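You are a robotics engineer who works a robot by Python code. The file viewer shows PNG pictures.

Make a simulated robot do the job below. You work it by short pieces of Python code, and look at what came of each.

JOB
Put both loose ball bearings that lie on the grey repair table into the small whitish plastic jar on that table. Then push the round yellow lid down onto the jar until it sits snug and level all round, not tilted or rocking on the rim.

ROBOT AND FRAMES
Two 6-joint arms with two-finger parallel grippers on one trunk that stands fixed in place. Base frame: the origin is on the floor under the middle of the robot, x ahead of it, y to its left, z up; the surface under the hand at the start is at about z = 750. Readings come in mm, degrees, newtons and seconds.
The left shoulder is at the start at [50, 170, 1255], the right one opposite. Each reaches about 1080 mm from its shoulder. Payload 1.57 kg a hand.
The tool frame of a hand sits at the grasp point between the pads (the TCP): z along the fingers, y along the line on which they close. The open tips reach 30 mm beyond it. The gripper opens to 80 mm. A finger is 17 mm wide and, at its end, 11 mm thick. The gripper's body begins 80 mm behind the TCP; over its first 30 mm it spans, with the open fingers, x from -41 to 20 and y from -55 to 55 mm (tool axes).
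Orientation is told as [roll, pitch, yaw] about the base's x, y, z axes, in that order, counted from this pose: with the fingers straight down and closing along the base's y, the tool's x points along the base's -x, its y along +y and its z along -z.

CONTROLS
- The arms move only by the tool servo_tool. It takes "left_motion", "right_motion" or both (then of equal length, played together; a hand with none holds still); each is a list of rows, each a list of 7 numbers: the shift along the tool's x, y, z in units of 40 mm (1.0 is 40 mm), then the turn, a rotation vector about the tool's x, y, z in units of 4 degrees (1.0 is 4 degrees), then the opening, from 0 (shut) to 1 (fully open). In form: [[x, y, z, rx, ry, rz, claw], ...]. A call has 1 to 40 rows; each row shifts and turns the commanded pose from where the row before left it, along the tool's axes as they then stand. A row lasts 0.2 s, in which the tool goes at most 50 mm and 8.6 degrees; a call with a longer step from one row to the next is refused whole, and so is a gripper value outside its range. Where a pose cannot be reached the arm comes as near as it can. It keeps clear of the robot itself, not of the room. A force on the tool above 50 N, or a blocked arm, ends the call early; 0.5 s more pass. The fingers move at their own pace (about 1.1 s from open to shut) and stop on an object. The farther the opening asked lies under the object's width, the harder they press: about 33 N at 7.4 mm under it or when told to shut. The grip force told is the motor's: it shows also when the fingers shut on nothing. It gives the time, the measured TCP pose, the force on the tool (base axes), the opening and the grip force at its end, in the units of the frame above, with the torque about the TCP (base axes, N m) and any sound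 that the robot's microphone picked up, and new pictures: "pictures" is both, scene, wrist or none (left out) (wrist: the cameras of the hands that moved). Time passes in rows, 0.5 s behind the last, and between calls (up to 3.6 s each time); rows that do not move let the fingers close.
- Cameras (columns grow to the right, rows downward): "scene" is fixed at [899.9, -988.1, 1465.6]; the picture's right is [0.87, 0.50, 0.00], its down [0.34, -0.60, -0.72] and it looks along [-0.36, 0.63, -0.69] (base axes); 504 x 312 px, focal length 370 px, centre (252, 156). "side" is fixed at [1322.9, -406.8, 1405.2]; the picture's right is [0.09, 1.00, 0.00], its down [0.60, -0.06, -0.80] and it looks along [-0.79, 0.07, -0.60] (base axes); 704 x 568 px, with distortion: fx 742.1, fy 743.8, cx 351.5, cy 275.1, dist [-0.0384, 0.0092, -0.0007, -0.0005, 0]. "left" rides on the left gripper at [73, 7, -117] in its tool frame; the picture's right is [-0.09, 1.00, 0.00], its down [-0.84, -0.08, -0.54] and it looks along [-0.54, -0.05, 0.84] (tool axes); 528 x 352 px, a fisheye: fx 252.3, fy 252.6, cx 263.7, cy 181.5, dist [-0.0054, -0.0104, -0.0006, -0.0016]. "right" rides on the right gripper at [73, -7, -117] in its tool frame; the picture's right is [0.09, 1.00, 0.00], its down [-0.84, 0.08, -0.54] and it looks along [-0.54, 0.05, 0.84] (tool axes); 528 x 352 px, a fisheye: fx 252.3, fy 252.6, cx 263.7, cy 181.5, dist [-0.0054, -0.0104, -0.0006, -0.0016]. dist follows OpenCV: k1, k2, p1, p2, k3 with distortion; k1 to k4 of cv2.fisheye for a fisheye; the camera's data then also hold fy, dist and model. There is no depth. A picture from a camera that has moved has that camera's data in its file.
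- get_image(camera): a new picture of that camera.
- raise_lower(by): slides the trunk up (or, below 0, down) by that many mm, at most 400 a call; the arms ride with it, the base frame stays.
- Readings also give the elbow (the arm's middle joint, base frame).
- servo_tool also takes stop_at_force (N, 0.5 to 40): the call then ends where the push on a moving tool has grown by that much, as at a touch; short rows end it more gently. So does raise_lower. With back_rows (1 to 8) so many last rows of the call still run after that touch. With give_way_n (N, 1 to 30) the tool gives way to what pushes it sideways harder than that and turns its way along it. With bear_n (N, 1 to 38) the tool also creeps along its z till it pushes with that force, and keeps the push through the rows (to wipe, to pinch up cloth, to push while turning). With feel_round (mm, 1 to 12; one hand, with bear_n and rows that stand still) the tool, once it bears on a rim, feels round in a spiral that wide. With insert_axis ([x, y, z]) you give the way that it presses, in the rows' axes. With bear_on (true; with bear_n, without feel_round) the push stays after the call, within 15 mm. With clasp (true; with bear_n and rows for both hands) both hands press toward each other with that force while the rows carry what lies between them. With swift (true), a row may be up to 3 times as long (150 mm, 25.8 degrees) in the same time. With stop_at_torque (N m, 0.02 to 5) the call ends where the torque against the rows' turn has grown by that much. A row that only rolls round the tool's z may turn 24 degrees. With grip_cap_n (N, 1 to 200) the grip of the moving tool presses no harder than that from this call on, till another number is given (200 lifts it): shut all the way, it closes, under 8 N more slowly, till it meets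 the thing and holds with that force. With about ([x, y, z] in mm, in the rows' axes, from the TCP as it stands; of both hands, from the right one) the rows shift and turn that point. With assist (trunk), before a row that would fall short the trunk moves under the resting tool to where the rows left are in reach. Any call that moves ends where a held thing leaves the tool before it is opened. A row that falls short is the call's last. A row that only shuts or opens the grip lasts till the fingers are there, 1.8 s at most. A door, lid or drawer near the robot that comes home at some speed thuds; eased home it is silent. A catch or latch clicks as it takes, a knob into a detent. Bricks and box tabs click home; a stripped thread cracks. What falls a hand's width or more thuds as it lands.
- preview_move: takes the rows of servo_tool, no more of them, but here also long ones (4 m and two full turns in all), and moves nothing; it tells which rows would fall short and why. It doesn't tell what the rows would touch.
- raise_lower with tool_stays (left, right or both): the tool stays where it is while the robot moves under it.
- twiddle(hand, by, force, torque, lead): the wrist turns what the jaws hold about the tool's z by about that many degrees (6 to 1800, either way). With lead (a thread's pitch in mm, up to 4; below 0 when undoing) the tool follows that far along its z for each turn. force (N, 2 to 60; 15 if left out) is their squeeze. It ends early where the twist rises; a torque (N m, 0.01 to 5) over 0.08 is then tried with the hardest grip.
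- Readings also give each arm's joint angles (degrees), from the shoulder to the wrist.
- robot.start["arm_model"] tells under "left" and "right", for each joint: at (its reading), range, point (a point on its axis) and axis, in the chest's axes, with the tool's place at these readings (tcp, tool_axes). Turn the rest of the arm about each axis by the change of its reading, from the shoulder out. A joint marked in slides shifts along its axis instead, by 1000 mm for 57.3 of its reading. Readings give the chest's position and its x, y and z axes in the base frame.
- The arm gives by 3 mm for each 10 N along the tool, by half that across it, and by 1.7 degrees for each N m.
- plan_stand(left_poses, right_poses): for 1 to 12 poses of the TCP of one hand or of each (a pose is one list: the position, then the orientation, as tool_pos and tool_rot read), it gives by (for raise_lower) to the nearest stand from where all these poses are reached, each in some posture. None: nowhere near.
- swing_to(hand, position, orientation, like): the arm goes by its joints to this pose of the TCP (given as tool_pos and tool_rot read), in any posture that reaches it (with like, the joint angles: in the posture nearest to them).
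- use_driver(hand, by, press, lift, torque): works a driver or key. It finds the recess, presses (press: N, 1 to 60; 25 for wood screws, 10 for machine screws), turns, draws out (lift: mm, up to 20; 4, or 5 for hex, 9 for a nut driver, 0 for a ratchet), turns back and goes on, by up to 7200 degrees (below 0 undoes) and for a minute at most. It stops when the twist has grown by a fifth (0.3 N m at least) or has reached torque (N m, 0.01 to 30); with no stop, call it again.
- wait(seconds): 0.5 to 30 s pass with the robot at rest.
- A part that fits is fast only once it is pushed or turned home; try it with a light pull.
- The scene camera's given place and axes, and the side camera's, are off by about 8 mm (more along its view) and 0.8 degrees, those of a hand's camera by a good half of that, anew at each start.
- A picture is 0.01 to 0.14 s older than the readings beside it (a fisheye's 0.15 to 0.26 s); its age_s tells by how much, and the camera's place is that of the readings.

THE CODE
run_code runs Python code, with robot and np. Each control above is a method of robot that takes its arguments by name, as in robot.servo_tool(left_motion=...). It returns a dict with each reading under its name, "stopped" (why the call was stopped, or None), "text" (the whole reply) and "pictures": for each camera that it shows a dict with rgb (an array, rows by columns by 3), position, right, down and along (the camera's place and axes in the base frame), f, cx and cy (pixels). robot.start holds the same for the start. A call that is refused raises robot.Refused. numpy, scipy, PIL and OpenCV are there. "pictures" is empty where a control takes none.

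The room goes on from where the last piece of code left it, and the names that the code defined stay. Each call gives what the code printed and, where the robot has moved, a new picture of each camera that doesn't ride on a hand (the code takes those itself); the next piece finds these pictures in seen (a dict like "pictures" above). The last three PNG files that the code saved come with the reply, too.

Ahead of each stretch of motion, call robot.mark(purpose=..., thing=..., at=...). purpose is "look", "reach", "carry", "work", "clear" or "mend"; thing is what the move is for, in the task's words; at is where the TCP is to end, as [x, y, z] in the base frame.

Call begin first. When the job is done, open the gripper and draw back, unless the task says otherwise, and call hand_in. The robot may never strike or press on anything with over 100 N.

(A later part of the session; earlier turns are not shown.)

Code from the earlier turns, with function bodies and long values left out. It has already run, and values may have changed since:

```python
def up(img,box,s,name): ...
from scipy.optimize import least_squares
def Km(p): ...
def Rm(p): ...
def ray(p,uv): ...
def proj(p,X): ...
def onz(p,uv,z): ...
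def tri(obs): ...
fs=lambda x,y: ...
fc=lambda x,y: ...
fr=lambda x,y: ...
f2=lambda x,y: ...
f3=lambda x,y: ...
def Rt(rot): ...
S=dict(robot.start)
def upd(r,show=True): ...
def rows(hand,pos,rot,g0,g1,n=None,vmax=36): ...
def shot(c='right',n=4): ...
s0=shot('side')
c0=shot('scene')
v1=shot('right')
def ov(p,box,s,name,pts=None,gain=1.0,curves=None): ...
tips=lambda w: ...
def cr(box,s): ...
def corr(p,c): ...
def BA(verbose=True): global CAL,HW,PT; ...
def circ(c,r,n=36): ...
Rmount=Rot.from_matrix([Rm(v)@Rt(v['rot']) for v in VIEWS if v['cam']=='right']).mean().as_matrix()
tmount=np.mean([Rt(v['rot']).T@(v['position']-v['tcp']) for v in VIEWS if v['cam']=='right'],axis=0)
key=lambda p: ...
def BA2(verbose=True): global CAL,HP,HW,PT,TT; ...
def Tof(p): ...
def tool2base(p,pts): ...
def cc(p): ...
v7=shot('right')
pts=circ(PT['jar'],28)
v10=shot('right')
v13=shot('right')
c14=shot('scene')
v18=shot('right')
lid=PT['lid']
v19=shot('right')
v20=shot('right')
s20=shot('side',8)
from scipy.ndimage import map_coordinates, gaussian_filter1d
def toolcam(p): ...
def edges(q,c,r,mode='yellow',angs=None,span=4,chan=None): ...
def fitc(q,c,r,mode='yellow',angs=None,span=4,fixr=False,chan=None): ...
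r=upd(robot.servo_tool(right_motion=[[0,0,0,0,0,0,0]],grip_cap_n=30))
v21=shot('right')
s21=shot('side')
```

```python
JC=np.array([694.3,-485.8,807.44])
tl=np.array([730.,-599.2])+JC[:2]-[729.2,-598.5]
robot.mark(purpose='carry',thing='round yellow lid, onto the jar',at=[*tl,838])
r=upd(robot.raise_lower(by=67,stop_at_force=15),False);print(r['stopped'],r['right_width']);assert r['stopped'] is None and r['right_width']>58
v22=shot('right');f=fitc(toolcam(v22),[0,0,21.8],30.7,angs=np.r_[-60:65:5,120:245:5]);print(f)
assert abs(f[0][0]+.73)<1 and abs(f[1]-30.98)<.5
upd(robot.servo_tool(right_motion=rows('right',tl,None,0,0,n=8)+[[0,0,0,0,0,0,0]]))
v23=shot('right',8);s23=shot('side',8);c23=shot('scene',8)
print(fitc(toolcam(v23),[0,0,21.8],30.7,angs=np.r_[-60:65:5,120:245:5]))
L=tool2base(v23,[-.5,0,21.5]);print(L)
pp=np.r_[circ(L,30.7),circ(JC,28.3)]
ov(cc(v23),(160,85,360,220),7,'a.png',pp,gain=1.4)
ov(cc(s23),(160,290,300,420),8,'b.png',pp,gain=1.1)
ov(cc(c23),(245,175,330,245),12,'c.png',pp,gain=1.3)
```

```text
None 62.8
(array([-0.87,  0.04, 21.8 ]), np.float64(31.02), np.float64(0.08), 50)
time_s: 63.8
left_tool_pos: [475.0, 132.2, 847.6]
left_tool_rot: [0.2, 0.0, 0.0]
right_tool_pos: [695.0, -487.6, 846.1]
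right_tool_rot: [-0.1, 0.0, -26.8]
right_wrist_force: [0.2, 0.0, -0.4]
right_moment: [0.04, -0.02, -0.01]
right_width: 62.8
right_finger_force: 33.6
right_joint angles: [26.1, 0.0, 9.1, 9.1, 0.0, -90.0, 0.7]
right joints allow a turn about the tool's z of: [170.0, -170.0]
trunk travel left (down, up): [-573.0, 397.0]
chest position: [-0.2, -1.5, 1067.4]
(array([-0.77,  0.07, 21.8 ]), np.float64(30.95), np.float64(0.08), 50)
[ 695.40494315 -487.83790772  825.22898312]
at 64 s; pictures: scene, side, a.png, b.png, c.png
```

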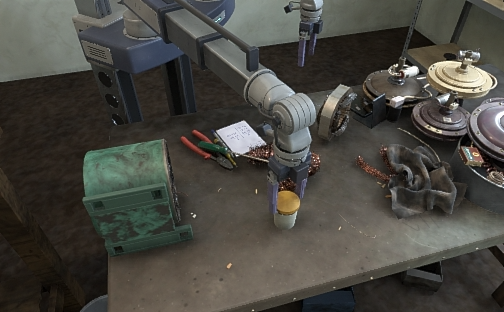

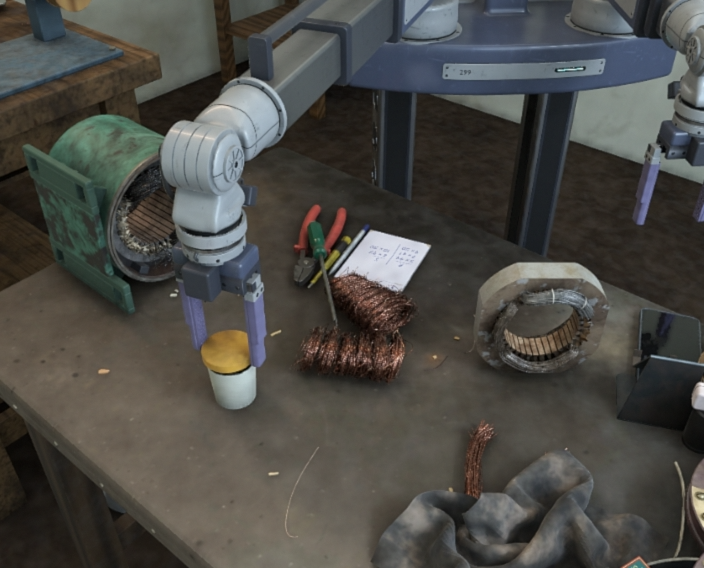

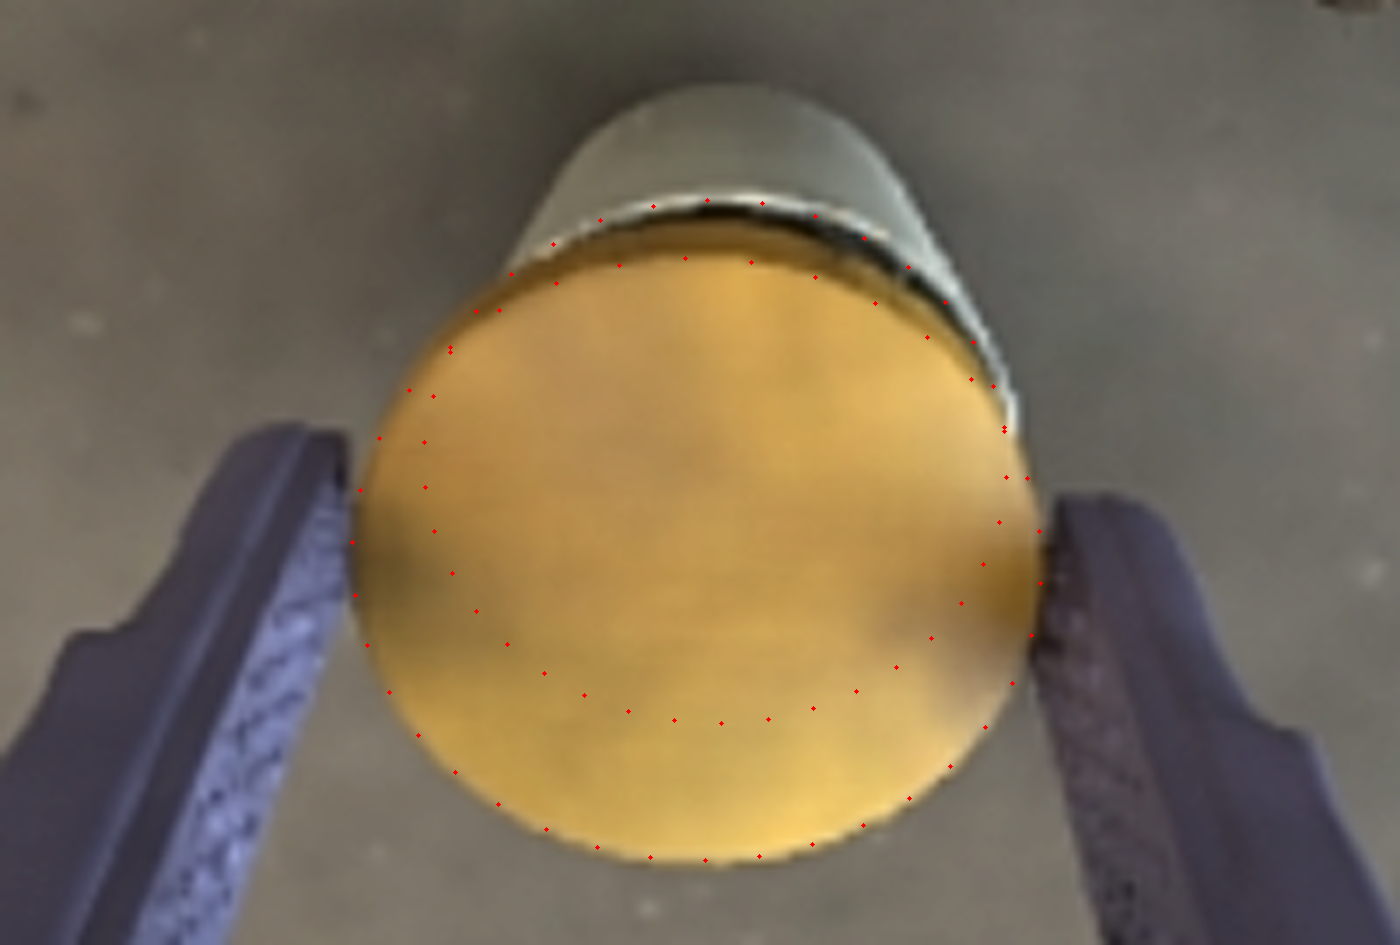

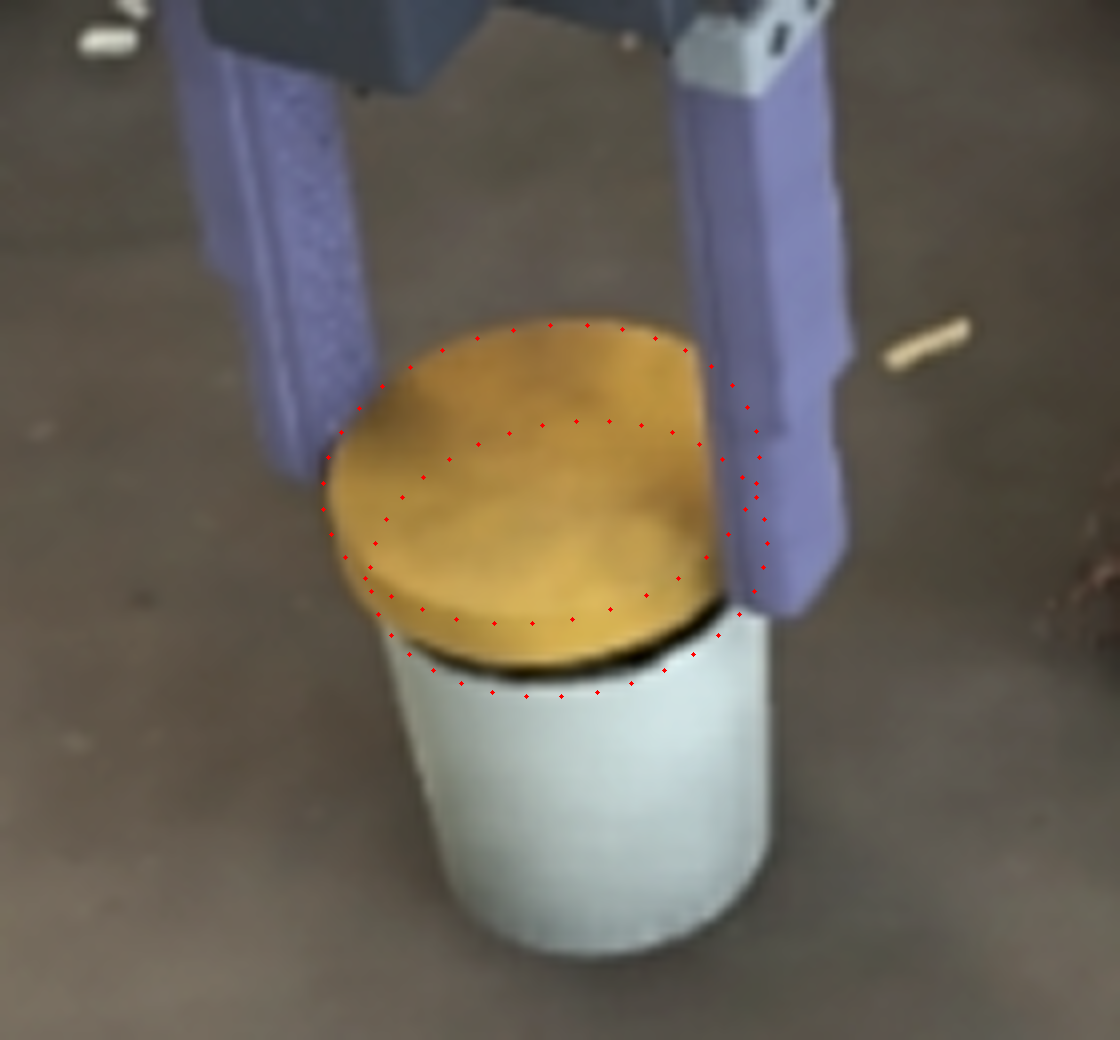

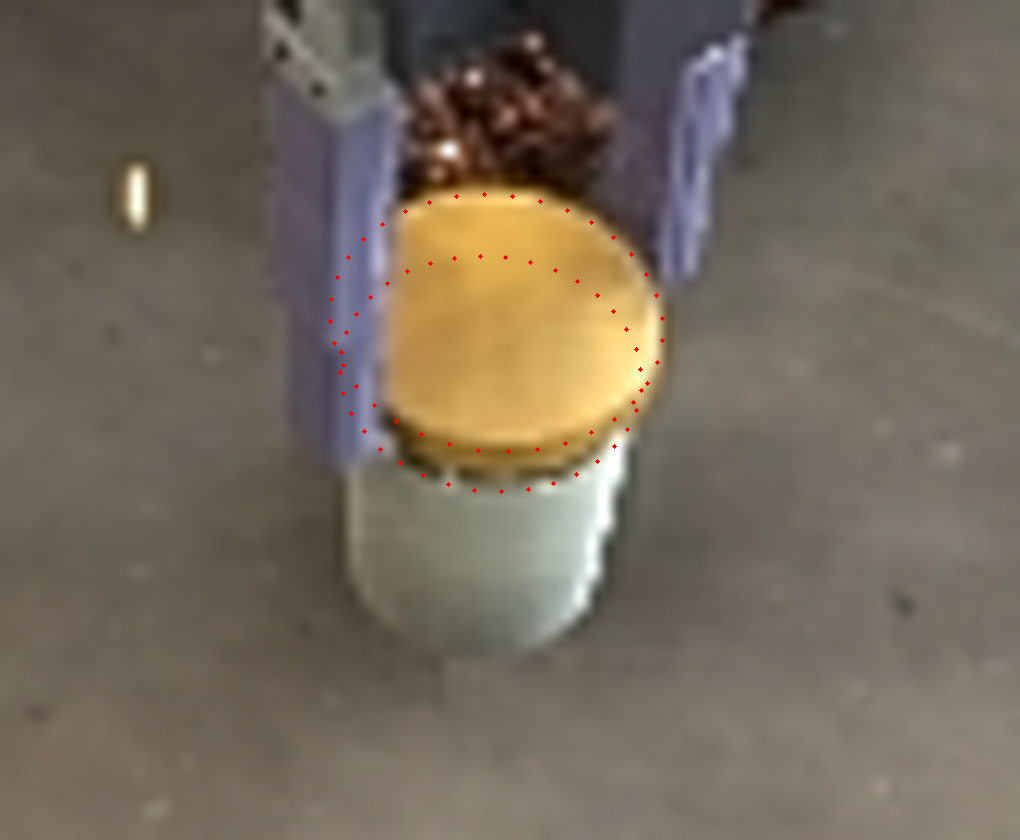

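```python
def lidpos(s,c,z,verbose=True):
    a=fitc(cc(s),[*JC[:2],z],30.55,angs=np.r_[-85:40:4,140:215:4],span=3)
    b=fitc(cc(c),[*JC[:2],z],30.5,angs=np.r_[-100:140:5],span=2)
    X=tri([(cc(s),proj(cc(s),a[0])[0]),(cc(c),proj(cc(c),b[0])[0])])
    if verbose: print('side',a,'\nscene',b,'\ntri',X)
    return a,b,X
a,b,X=lidpos(s23,c23,825.5)
print('lid on table',tri([(cc(s0),proj(cc(s0),fitc(cc(s0),lid,30.7)[0])[0]),(cc(c0),proj(cc(c0),fitc(cc(c0),lid,30.7,span=2)[0])[0])]))
print('jar',tri([(cc(s20),proj(cc(s20),fitc(cc(s20),JC,27.5,'ridge',span=3)[0])[0]),(cc(c0),proj(cc(c0),fitc(cc(c0),JC,27.5,'ridge',span=2)[0])[0])]))
for dz in (17,18,19):
    print(dz,'jar in tool',fitc(toolcam(v23),[1,2,21.8+dz],28,'ridge',angs=np.r_[-30:75:3],span=2.5,fixr=True))
# jar silhouette and foot in the side camera
print('far outer rim',fitc(cc(s20),JC,28.3,'edge',angs=np.r_[100:280:4],span=2))
print('foot',fitc(cc(s20),[*JC[:2],750],24.3,'edge',angs=np.r_[-75:90:4],span=3))
print('lid foot',fitc(cc(s0),[*lid[:2],750],30.5,angs=np.r_[-50:85:4],span=2,chan=lambda im:im[...,0]-im[...,2]))
ov(cc(s23),(180,310,280,400),12,'b.png',circ(a[0],a[1]),gain=1.1)
```

```text
side (array([ 694.41, -487.08,  825.5 ]), np.float64(30.56), np.float64(0.14), 51) 
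scene (array([ 694.67, -486.67,  825.5 ]), np.float64(30.62), np.float64(0.02), 48) 
tri (array([ 694.8, -487. ,  825.9]), [[0.0, -0.0], [0.0, 0.0]])
lid on table (array([ 729.2, -598.4,  759.1]), [[0.0, -0.0], [0.0, 0.0]])
jar (array([ 694.1, -485.8,  807.2]), [[-0.0, 0.1], [-0.0, -0.0]])
17 jar in tool (array([ 2.29,  2.42, 38.8 ]), 28, np.float64(0.08), 35)
18 jar in tool (array([ 2.  ,  2.55, 39.8 ]), 28, np.float64(0.07), 35)
19 jar in tool (array([ 1.68,  2.67, 40.8 ]), 28, np.float64(0.08), 35)
far outer rim (array([ 693.45, -485.78,  807.44]), np.float64(28.43), np.float64(0.12), 45)
foot (array([ 694.42, -485.68,  750.  ]), np.float64(23.96), np.float64(0.13), 42)
lid foot (array([ 730.14, -597.83,  750.  ]), np.float64(29.25), np.float64(0.13), 34)
at 64 s; pictures: b.png
```

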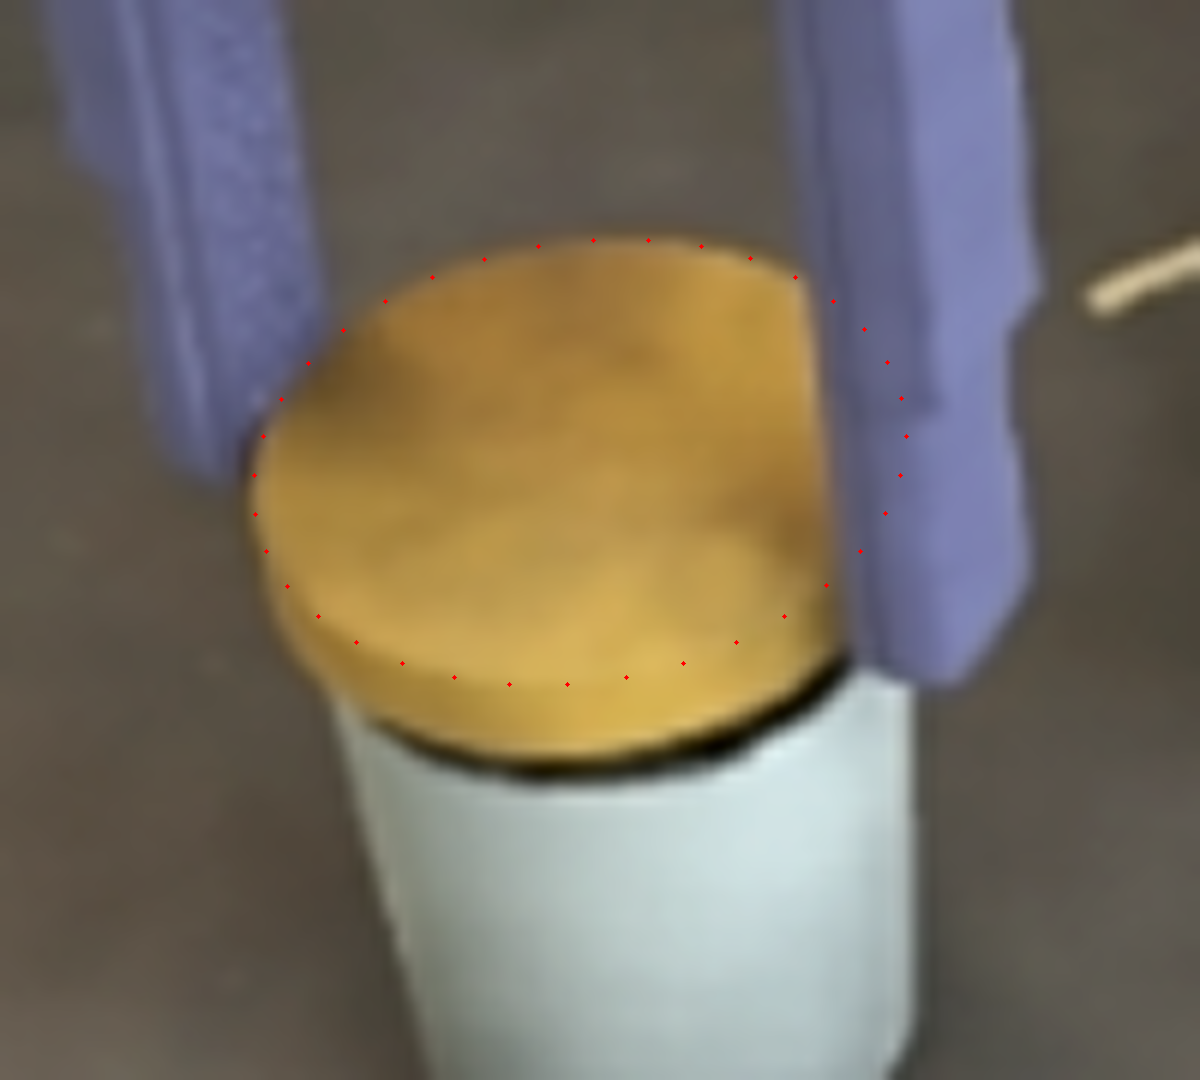

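```python
upd(robot.wait(seconds=0.5))
def meas(z):
    v=shot('right',8);s=shot('side',8);c=shot('scene',8)
    a,b,X=lidpos(s,c,z)
    l=fitc(toolcam(v),[0,0,21.8],30.7,angs=np.r_[-60:65:5,120:245:5]);print('lid in tool',l)
    d=np.r_[np.array([694.1,-485.8])-X[0][:2],0];print('need (tool) from fixed cams',(Rt(S['right_tool_rot']).T@d).round(2))
    return v,s,c,X[0]
v24,s24,c24,X=meas(825.8)
print('jar in tool',fitc(toolcam(v24),[0,1,21.8+18.4],27.8,'ridge',angs=np.r_[-35:55:3],span=2.5,fixr=True))
ov(cc(v24),(160,85,360,220),7,'a.png',gain=1.4)
```

```text
time_s: 64.3
left_tool_pos: [474.9, 132.3, 847.6]
left_tool_rot: [0.2, 0.0, 0.0]
right_tool_pos: [695.1, -487.8, 846.1]
right_tool_rot: [-0.1, 0.1, -26.8]
right_wrist_force: [0.0, -0.6, 0.5]
right_mean force: [0.11, -0.05, -0.07]
right_moment: [-0.03, -0.01, 0.0]
right_width: 62.8
right_finger_force: 32.8
right_joint angles: [26.2, 0.0, 9.1, 9.1, 0.0, -90.0, 0.6]
trunk travel left (down, up): [-573.0, 397.0]
chest position: [-0.2, -1.5, 1067.4]
side (array([ 694.74, -486.43,  825.8 ]), np.float64(30.54), np.float64(0.14), 47) 
scene (array([ 694.91, -486.53,  825.8 ]), np.float64(30.52), np.float64(0.24), 48) 
tri (array([ 694.9, -486.5,  825.8]), [[-0.0, 0.1], [-0.0, -0.0]])
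lid in tool (array([-0.76,  0.08, 21.8 ]), np.float64(30.96), np.float64(0.08), 50)
need (tool) from fixed cams [1.03 0.26 0.  ]
jar in tool (array([ 0.47,  0.22, 40.2 ]), 27.8, np.float64(0.2), 29)
at 64 s; pictures: scene, side, a.png
```

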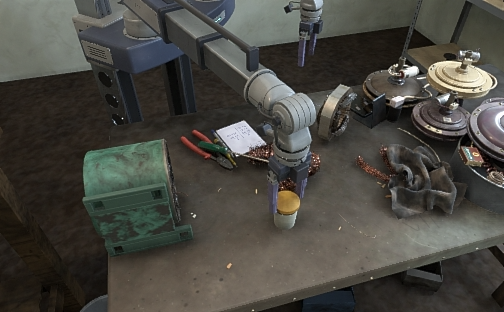

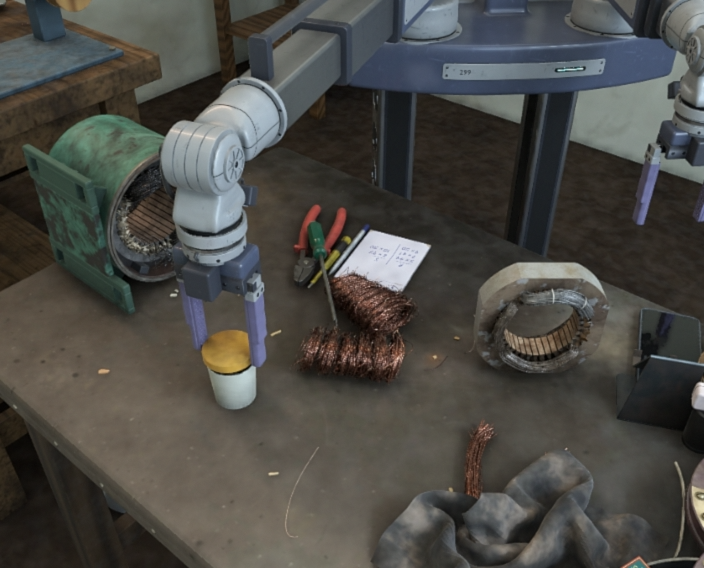

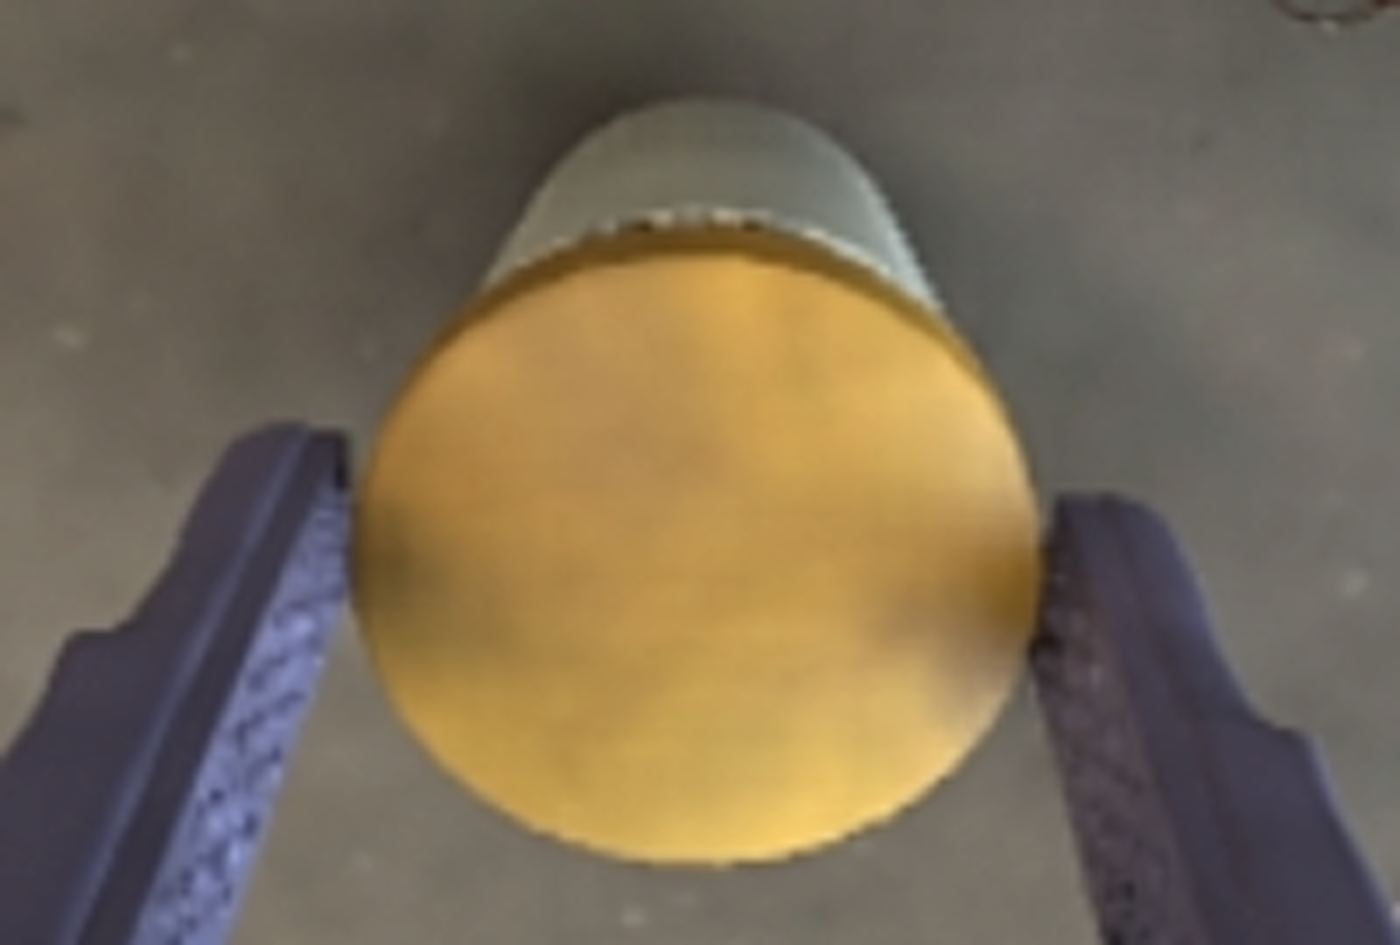

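```python
upd(robot.servo_tool(right_motion=[[1.1/40,.2/40,0,0,0,0,0],[0,0,0,0,0,0,0],[0,0,0,0,0,0,0]]))
v25,s25,c25,X=meas(825.8)
for v in (v24,v25): print('foot in tool',fitc(toolcam(v),[0,0,21.8+75.8],24,'edge',angs=np.r_[-60:63:3],span=3,fixr=True))
ov(cc(v25),(160,85,360,220),7,'a.png',gain=1.4)
```

```text
time_s: 65.0
left_tool_pos: [475.0, 132.2, 847.6]
left_tool_rot: [0.2, 0.0, 0.0]
right_tool_pos: [693.0, -486.8, 846.1]
right_tool_rot: [-0.1, 0.0, -26.8]
right_wrist_force: [0.5, -0.8, 0.2]
right_mean force: [0.44, 0.08, 0.0]
right_moment: [0.0, 0.01, -0.02]
right_width: 62.8
right_finger_force: 32.8
right_joint angles: [26.2, 0.0, 9.1, 9.1, 0.0, -90.0, 0.6]
right joints allow a turn about the tool's z of: [170.0, -170.0]
trunk travel left (down, up): [-573.0, 397.0]
chest position: [-0.2, -1.5, 1067.4]
side (array([ 693.33, -486.5 ,  825.8 ]), np.float64(30.55), np.float64(0.15), 51) 
scene (array([ 693.44, -486.46,  825.8 ]), np.float64(30.53), np.float64(0.25), 48) 
tri (array([ 693.4, -486.5,  825.9]), [[-0.0, 0.0], [-0.0, -0.0]])
lid in tool (array([-0.77,  0.07, 21.8 ]), np.float64(30.96), np.float64(0.07), 50)
need (tool) from fixed cams [-0.31  0.94 -0.  ]
foot in tool (array([ 0.65,  0.18, 97.6 ]), 24, np.float64(0.09), 41)
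foot in tool (array([-0.26,  0.82, 97.6 ]), 24, np.float64(0.1), 41)
at 65 s; pictures: scene, side, a.png
```

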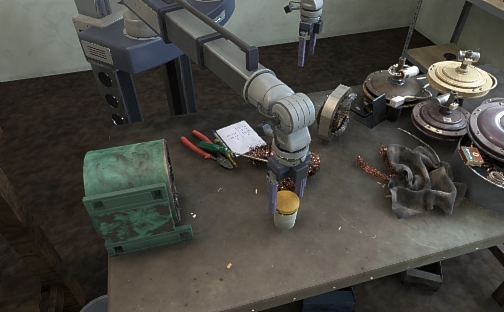

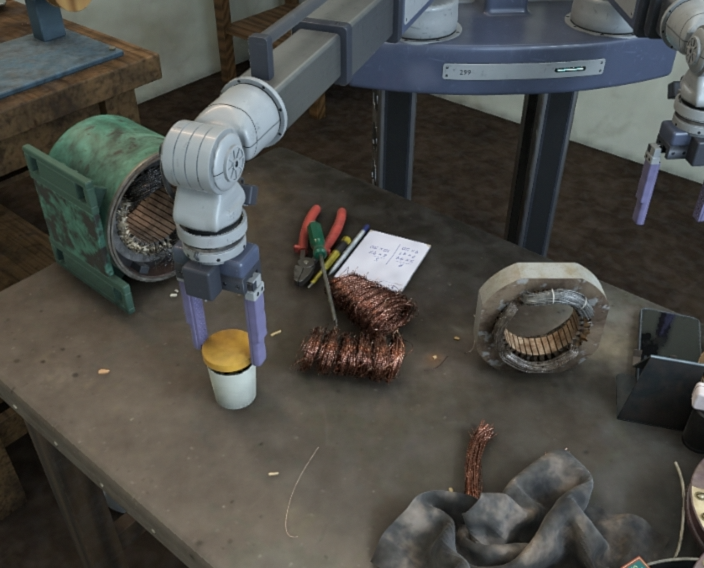

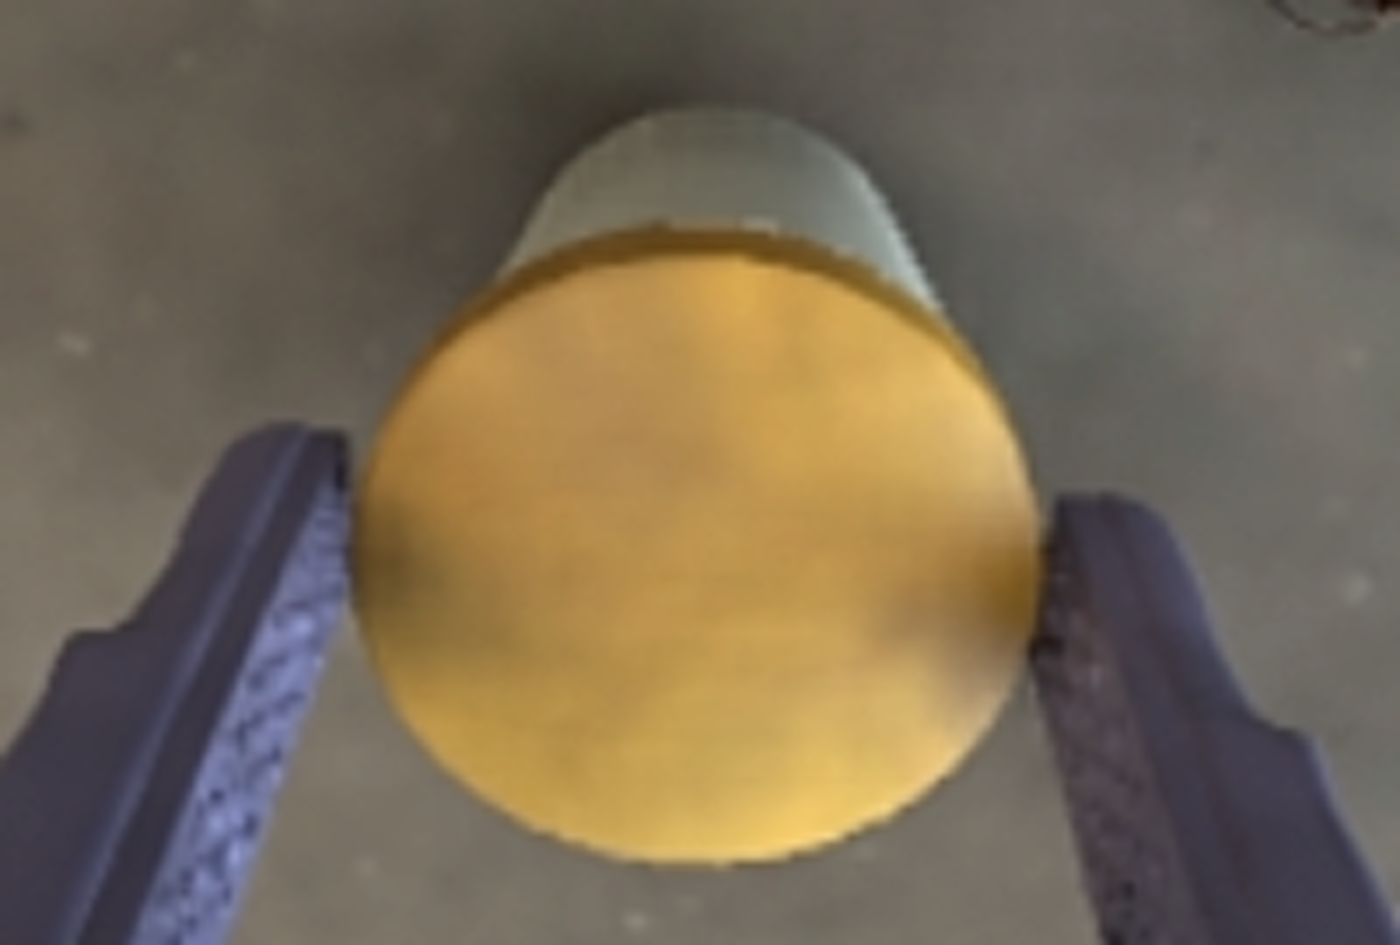

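```python
upd(robot.servo_tool(right_motion=[[0,.7/40,0,0,0,0,0],[0,0,0,0,0,0,0],[0,0,0,0,0,0,0]]),False)
v26,s26,c26,X=meas(825.8)
if np.linalg.norm(X[:2]-[694.1,-485.8])<0.9:
    robot.mark(purpose='work',thing='push the yellow lid onto the jar',at=[694,-486,831])
    upd(robot.raise_lower(by=-19,stop_at_force=5))
    v27,s27,c27,X=meas(S['right_tool_pos'][2]-21)
    ov(cc(v27),(160,85,360,220),7,'a.png',gain=1.4)
    ov(cc(s27),(180,320,280,415),12,'b.png',gain=1.1)
    ov(cc(c27),(245,175,330,245),12,'c.png',gain=1.3)
```

```text
side (array([ 693.95, -485.24,  825.8 ]), np.float64(30.41), np.float64(0.14), 47) 
scene (array([ 693.81, -485.01,  825.8 ]), np.float64(30.6), np.float64(0.23), 48) 
tri (array([ 693.9, -485.2,  825.9]), [[0.0, -0.1], [0.0, 0.0]])
lid in tool (array([-0.78,  0.08, 21.8 ]), np.float64(30.96), np.float64(0.07), 50)
need (tool) from fixed cams [-0.45 -0.45 -0.  ]
time_s: 67.6
left_tool_pos: [474.9, 129.9, 831.3]
left_tool_rot: [0.2, 0.0, 0.0]
right_tool_pos: [694.4, -486.7, 831.6]
right_tool_rot: [-0.1, 0.1, -26.8]
right_wrist_force: [-0.4, 0.5, 2.5]
right_moment: [-0.02, 0.0, -0.02]
right_width: 62.8
right_finger_force: 33.1
right_joint angles: [26.1, 0.0, 9.1, 9.1, 0.0, -90.0, 0.7]
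trunk travel left (down, up): [-556.0, 414.0]
chest position: [0.2, -1.4, 1051.0]
stopped: the force on the tool changed by as much as was asked; the commanded pose is now the measured one
side (array([ 695.52, -485.07,  810.6 ]), np.float64(30.49), np.float64(0.13), 49) 
scene (array([ 694.82, -486.  ,  810.6 ]), np.float64(30.39), np.float64(0.23), 48) 
tri (array([ 694.5, -485.2,  809.6]), [[-0.0, 0.0], [-0.0, -0.0]])
lid in tool (array([-0.77,  0.06, 21.8 ]), np.float64(30.96), np.float64(0.08), 50)
need (tool) from fixed cams [ 0.09 -0.72  0.  ]
at 68 s; pictures: scene, side, a.png, b.png, c.png
```

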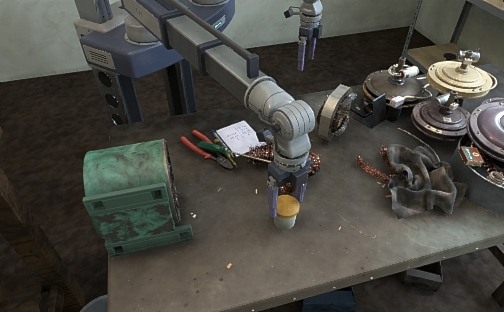

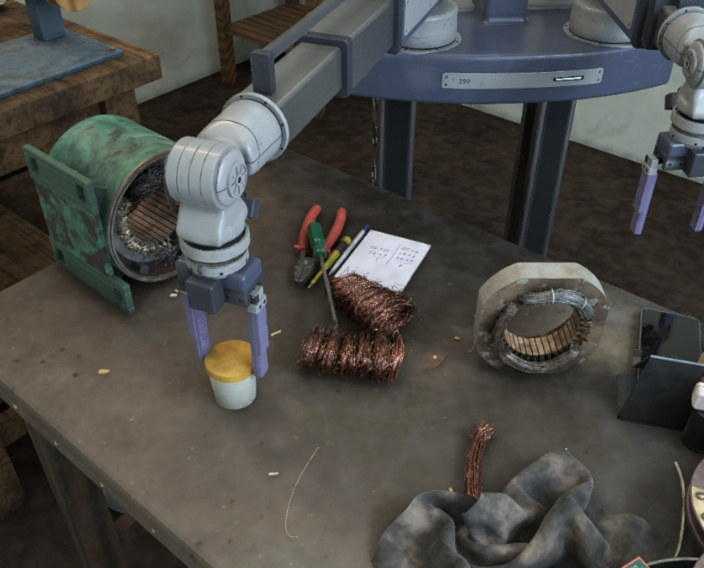

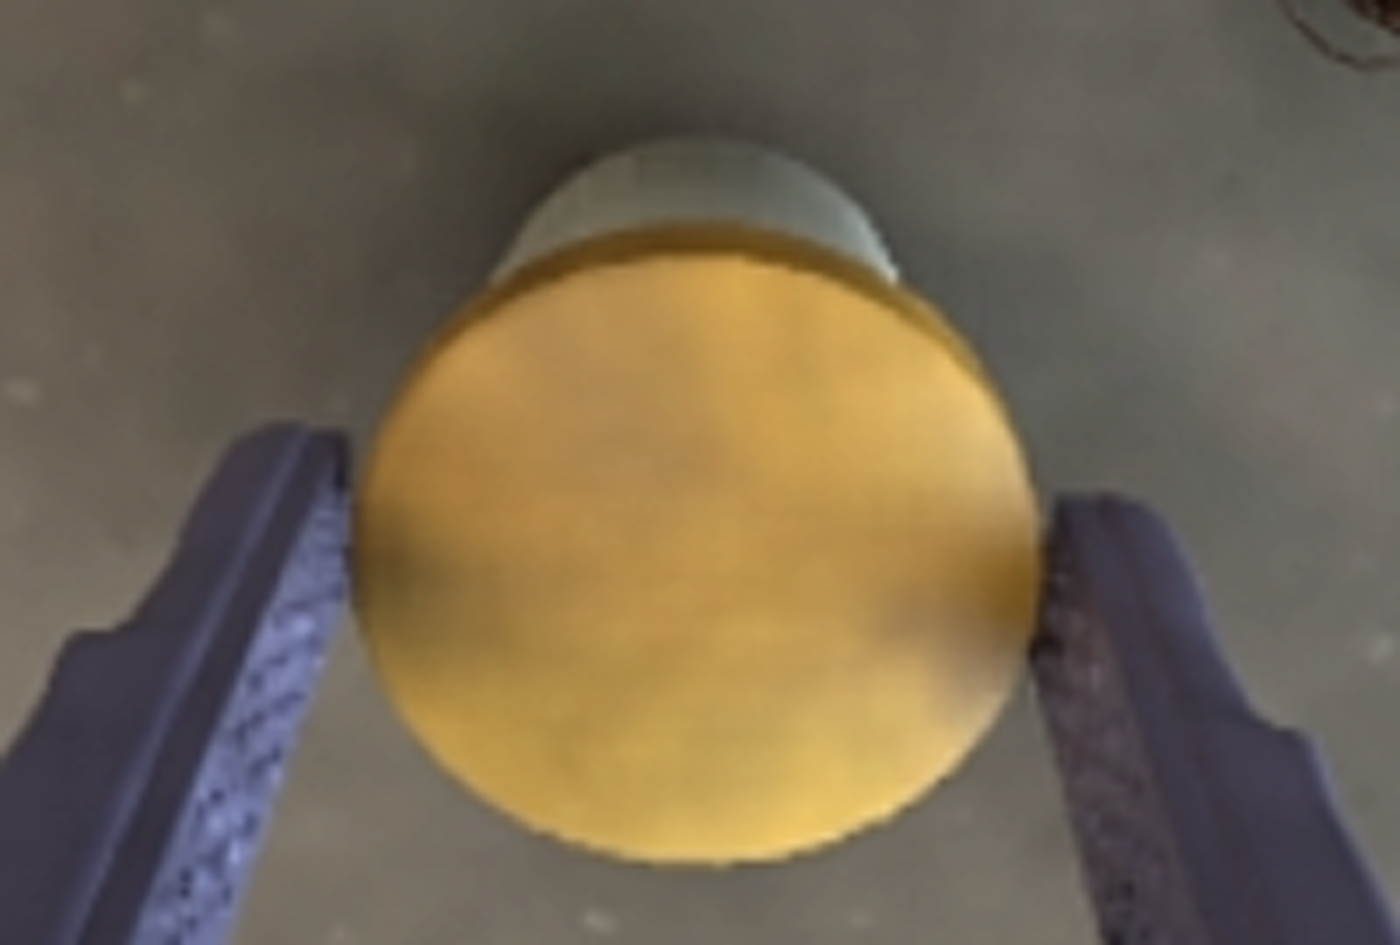

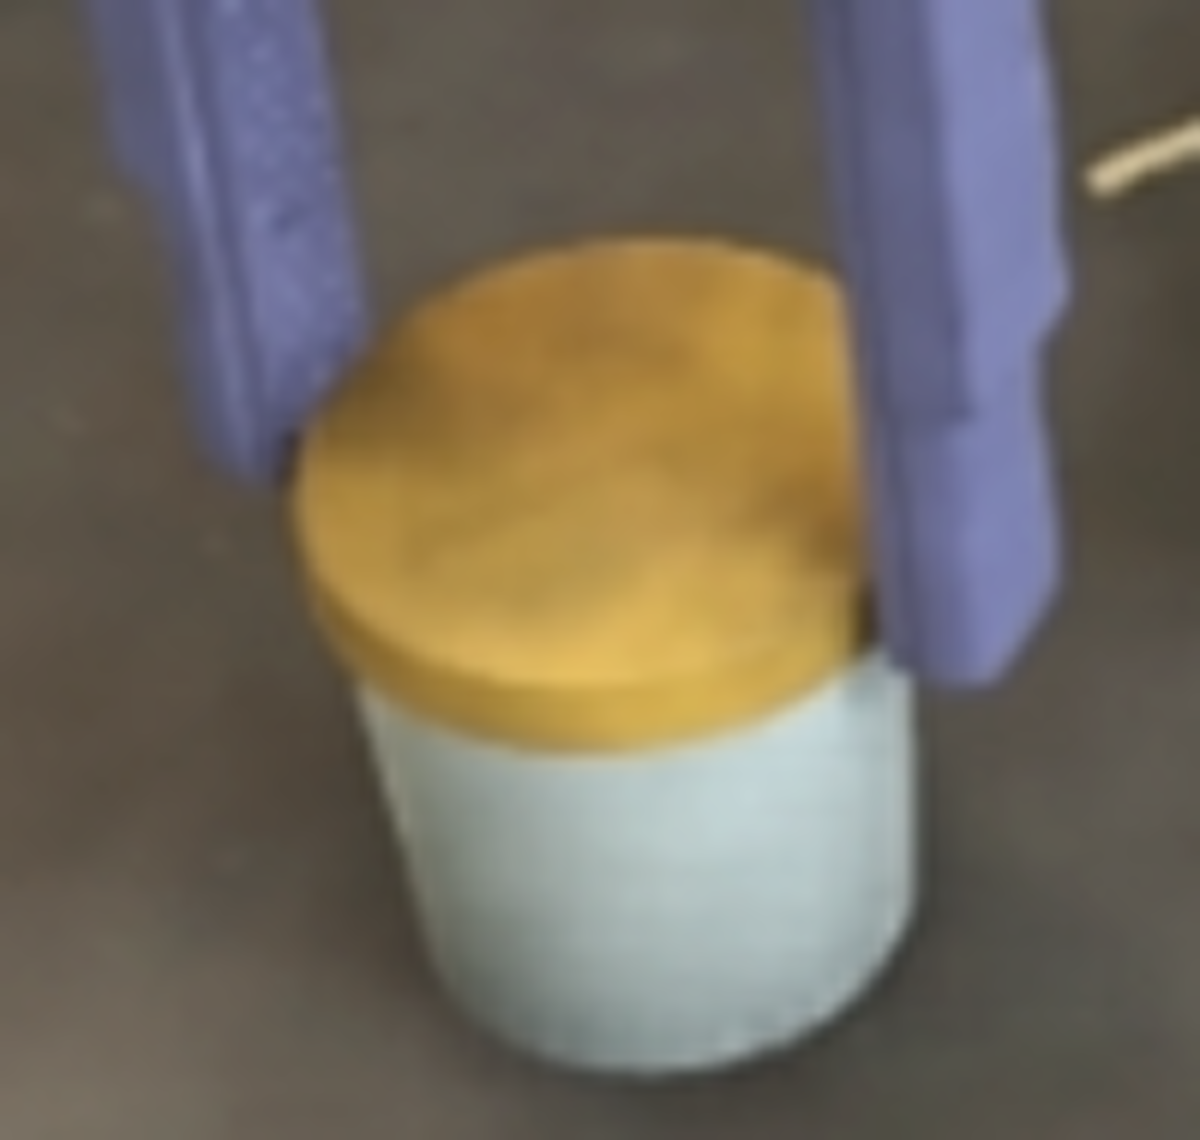

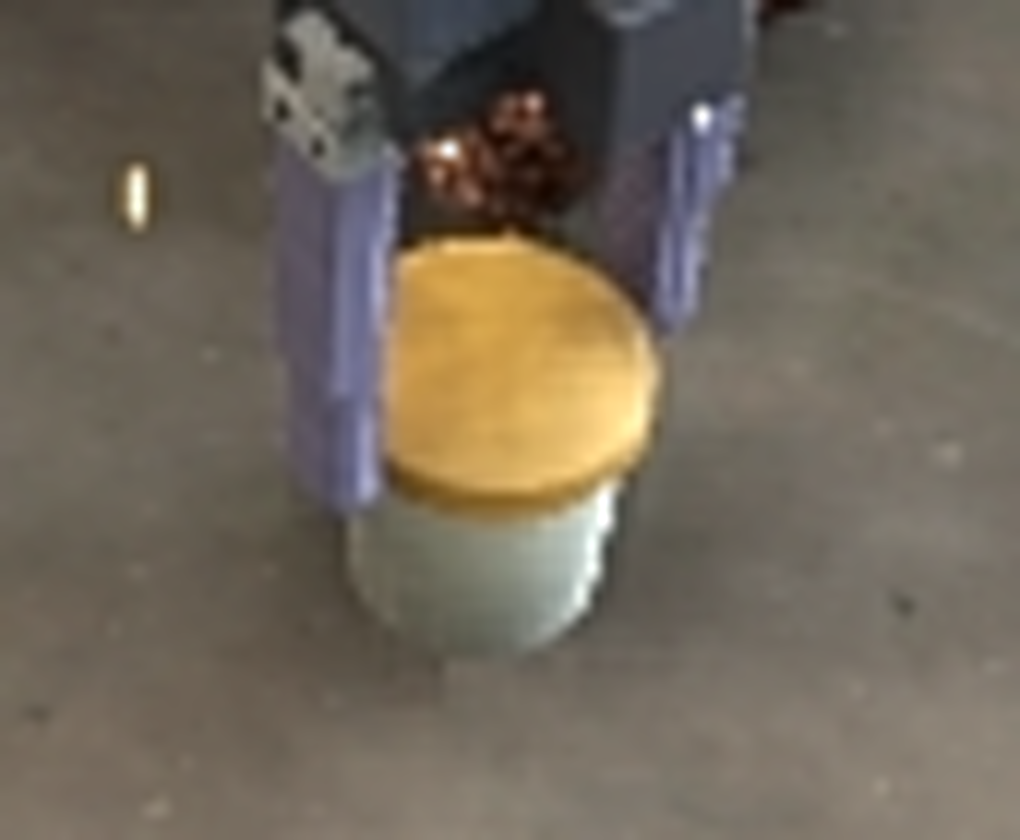

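```python
upd(robot.raise_lower(by=-10,stop_at_force=24))
v28,s28,c28,X=meas(809.3)
ov(cc(v28),(160,85,360,220),7,'a.png',gain=1.4)
ov(cc(s28),(180,320,280,415),12,'b.png',gain=1.1)
```

```text
time_s: 68.8
left_tool_pos: [472.7, 131.7, 821.6]
left_tool_rot: [0.1, 0.0, 0.0]
right_tool_pos: [694.3, -485.5, 821.8]
right_tool_rot: [0.1, -0.1, -26.9]
right_wrist_force: [1.1, 0.3, 23.7]
right_moment: [0.01, -0.04, 0.01]
right_width: 62.8
right_finger_force: 33.1
right_joint angles: [26.1, 0.0, 9.1, 9.1, 0.0, -89.9, 0.8]
trunk travel left (down, up): [-546.0, 424.0]
chest position: [-2.0, 0.6, 1040.4]
side (array([ 694.29, -484.89,  809.3 ]), np.float64(30.53), np.float64(0.15), 50) 
scene (array([ 694.25, -485.02,  809.3 ]), np.float64(30.42), np.float64(0.22), 48) 
tri (array([ 694.2, -484.9,  809.2]), [[-0.0, 0.0], [-0.0, -0.0]])
lid in tool (array([ 2.01, -0.63, 21.8 ]), np.float64(29.58), np.float64(0.36), 38)
need (tool) from fixed cams [-0.32 -0.85 -0.  ]
at 69 s; pictures: scene, side, a.png, b.png
```

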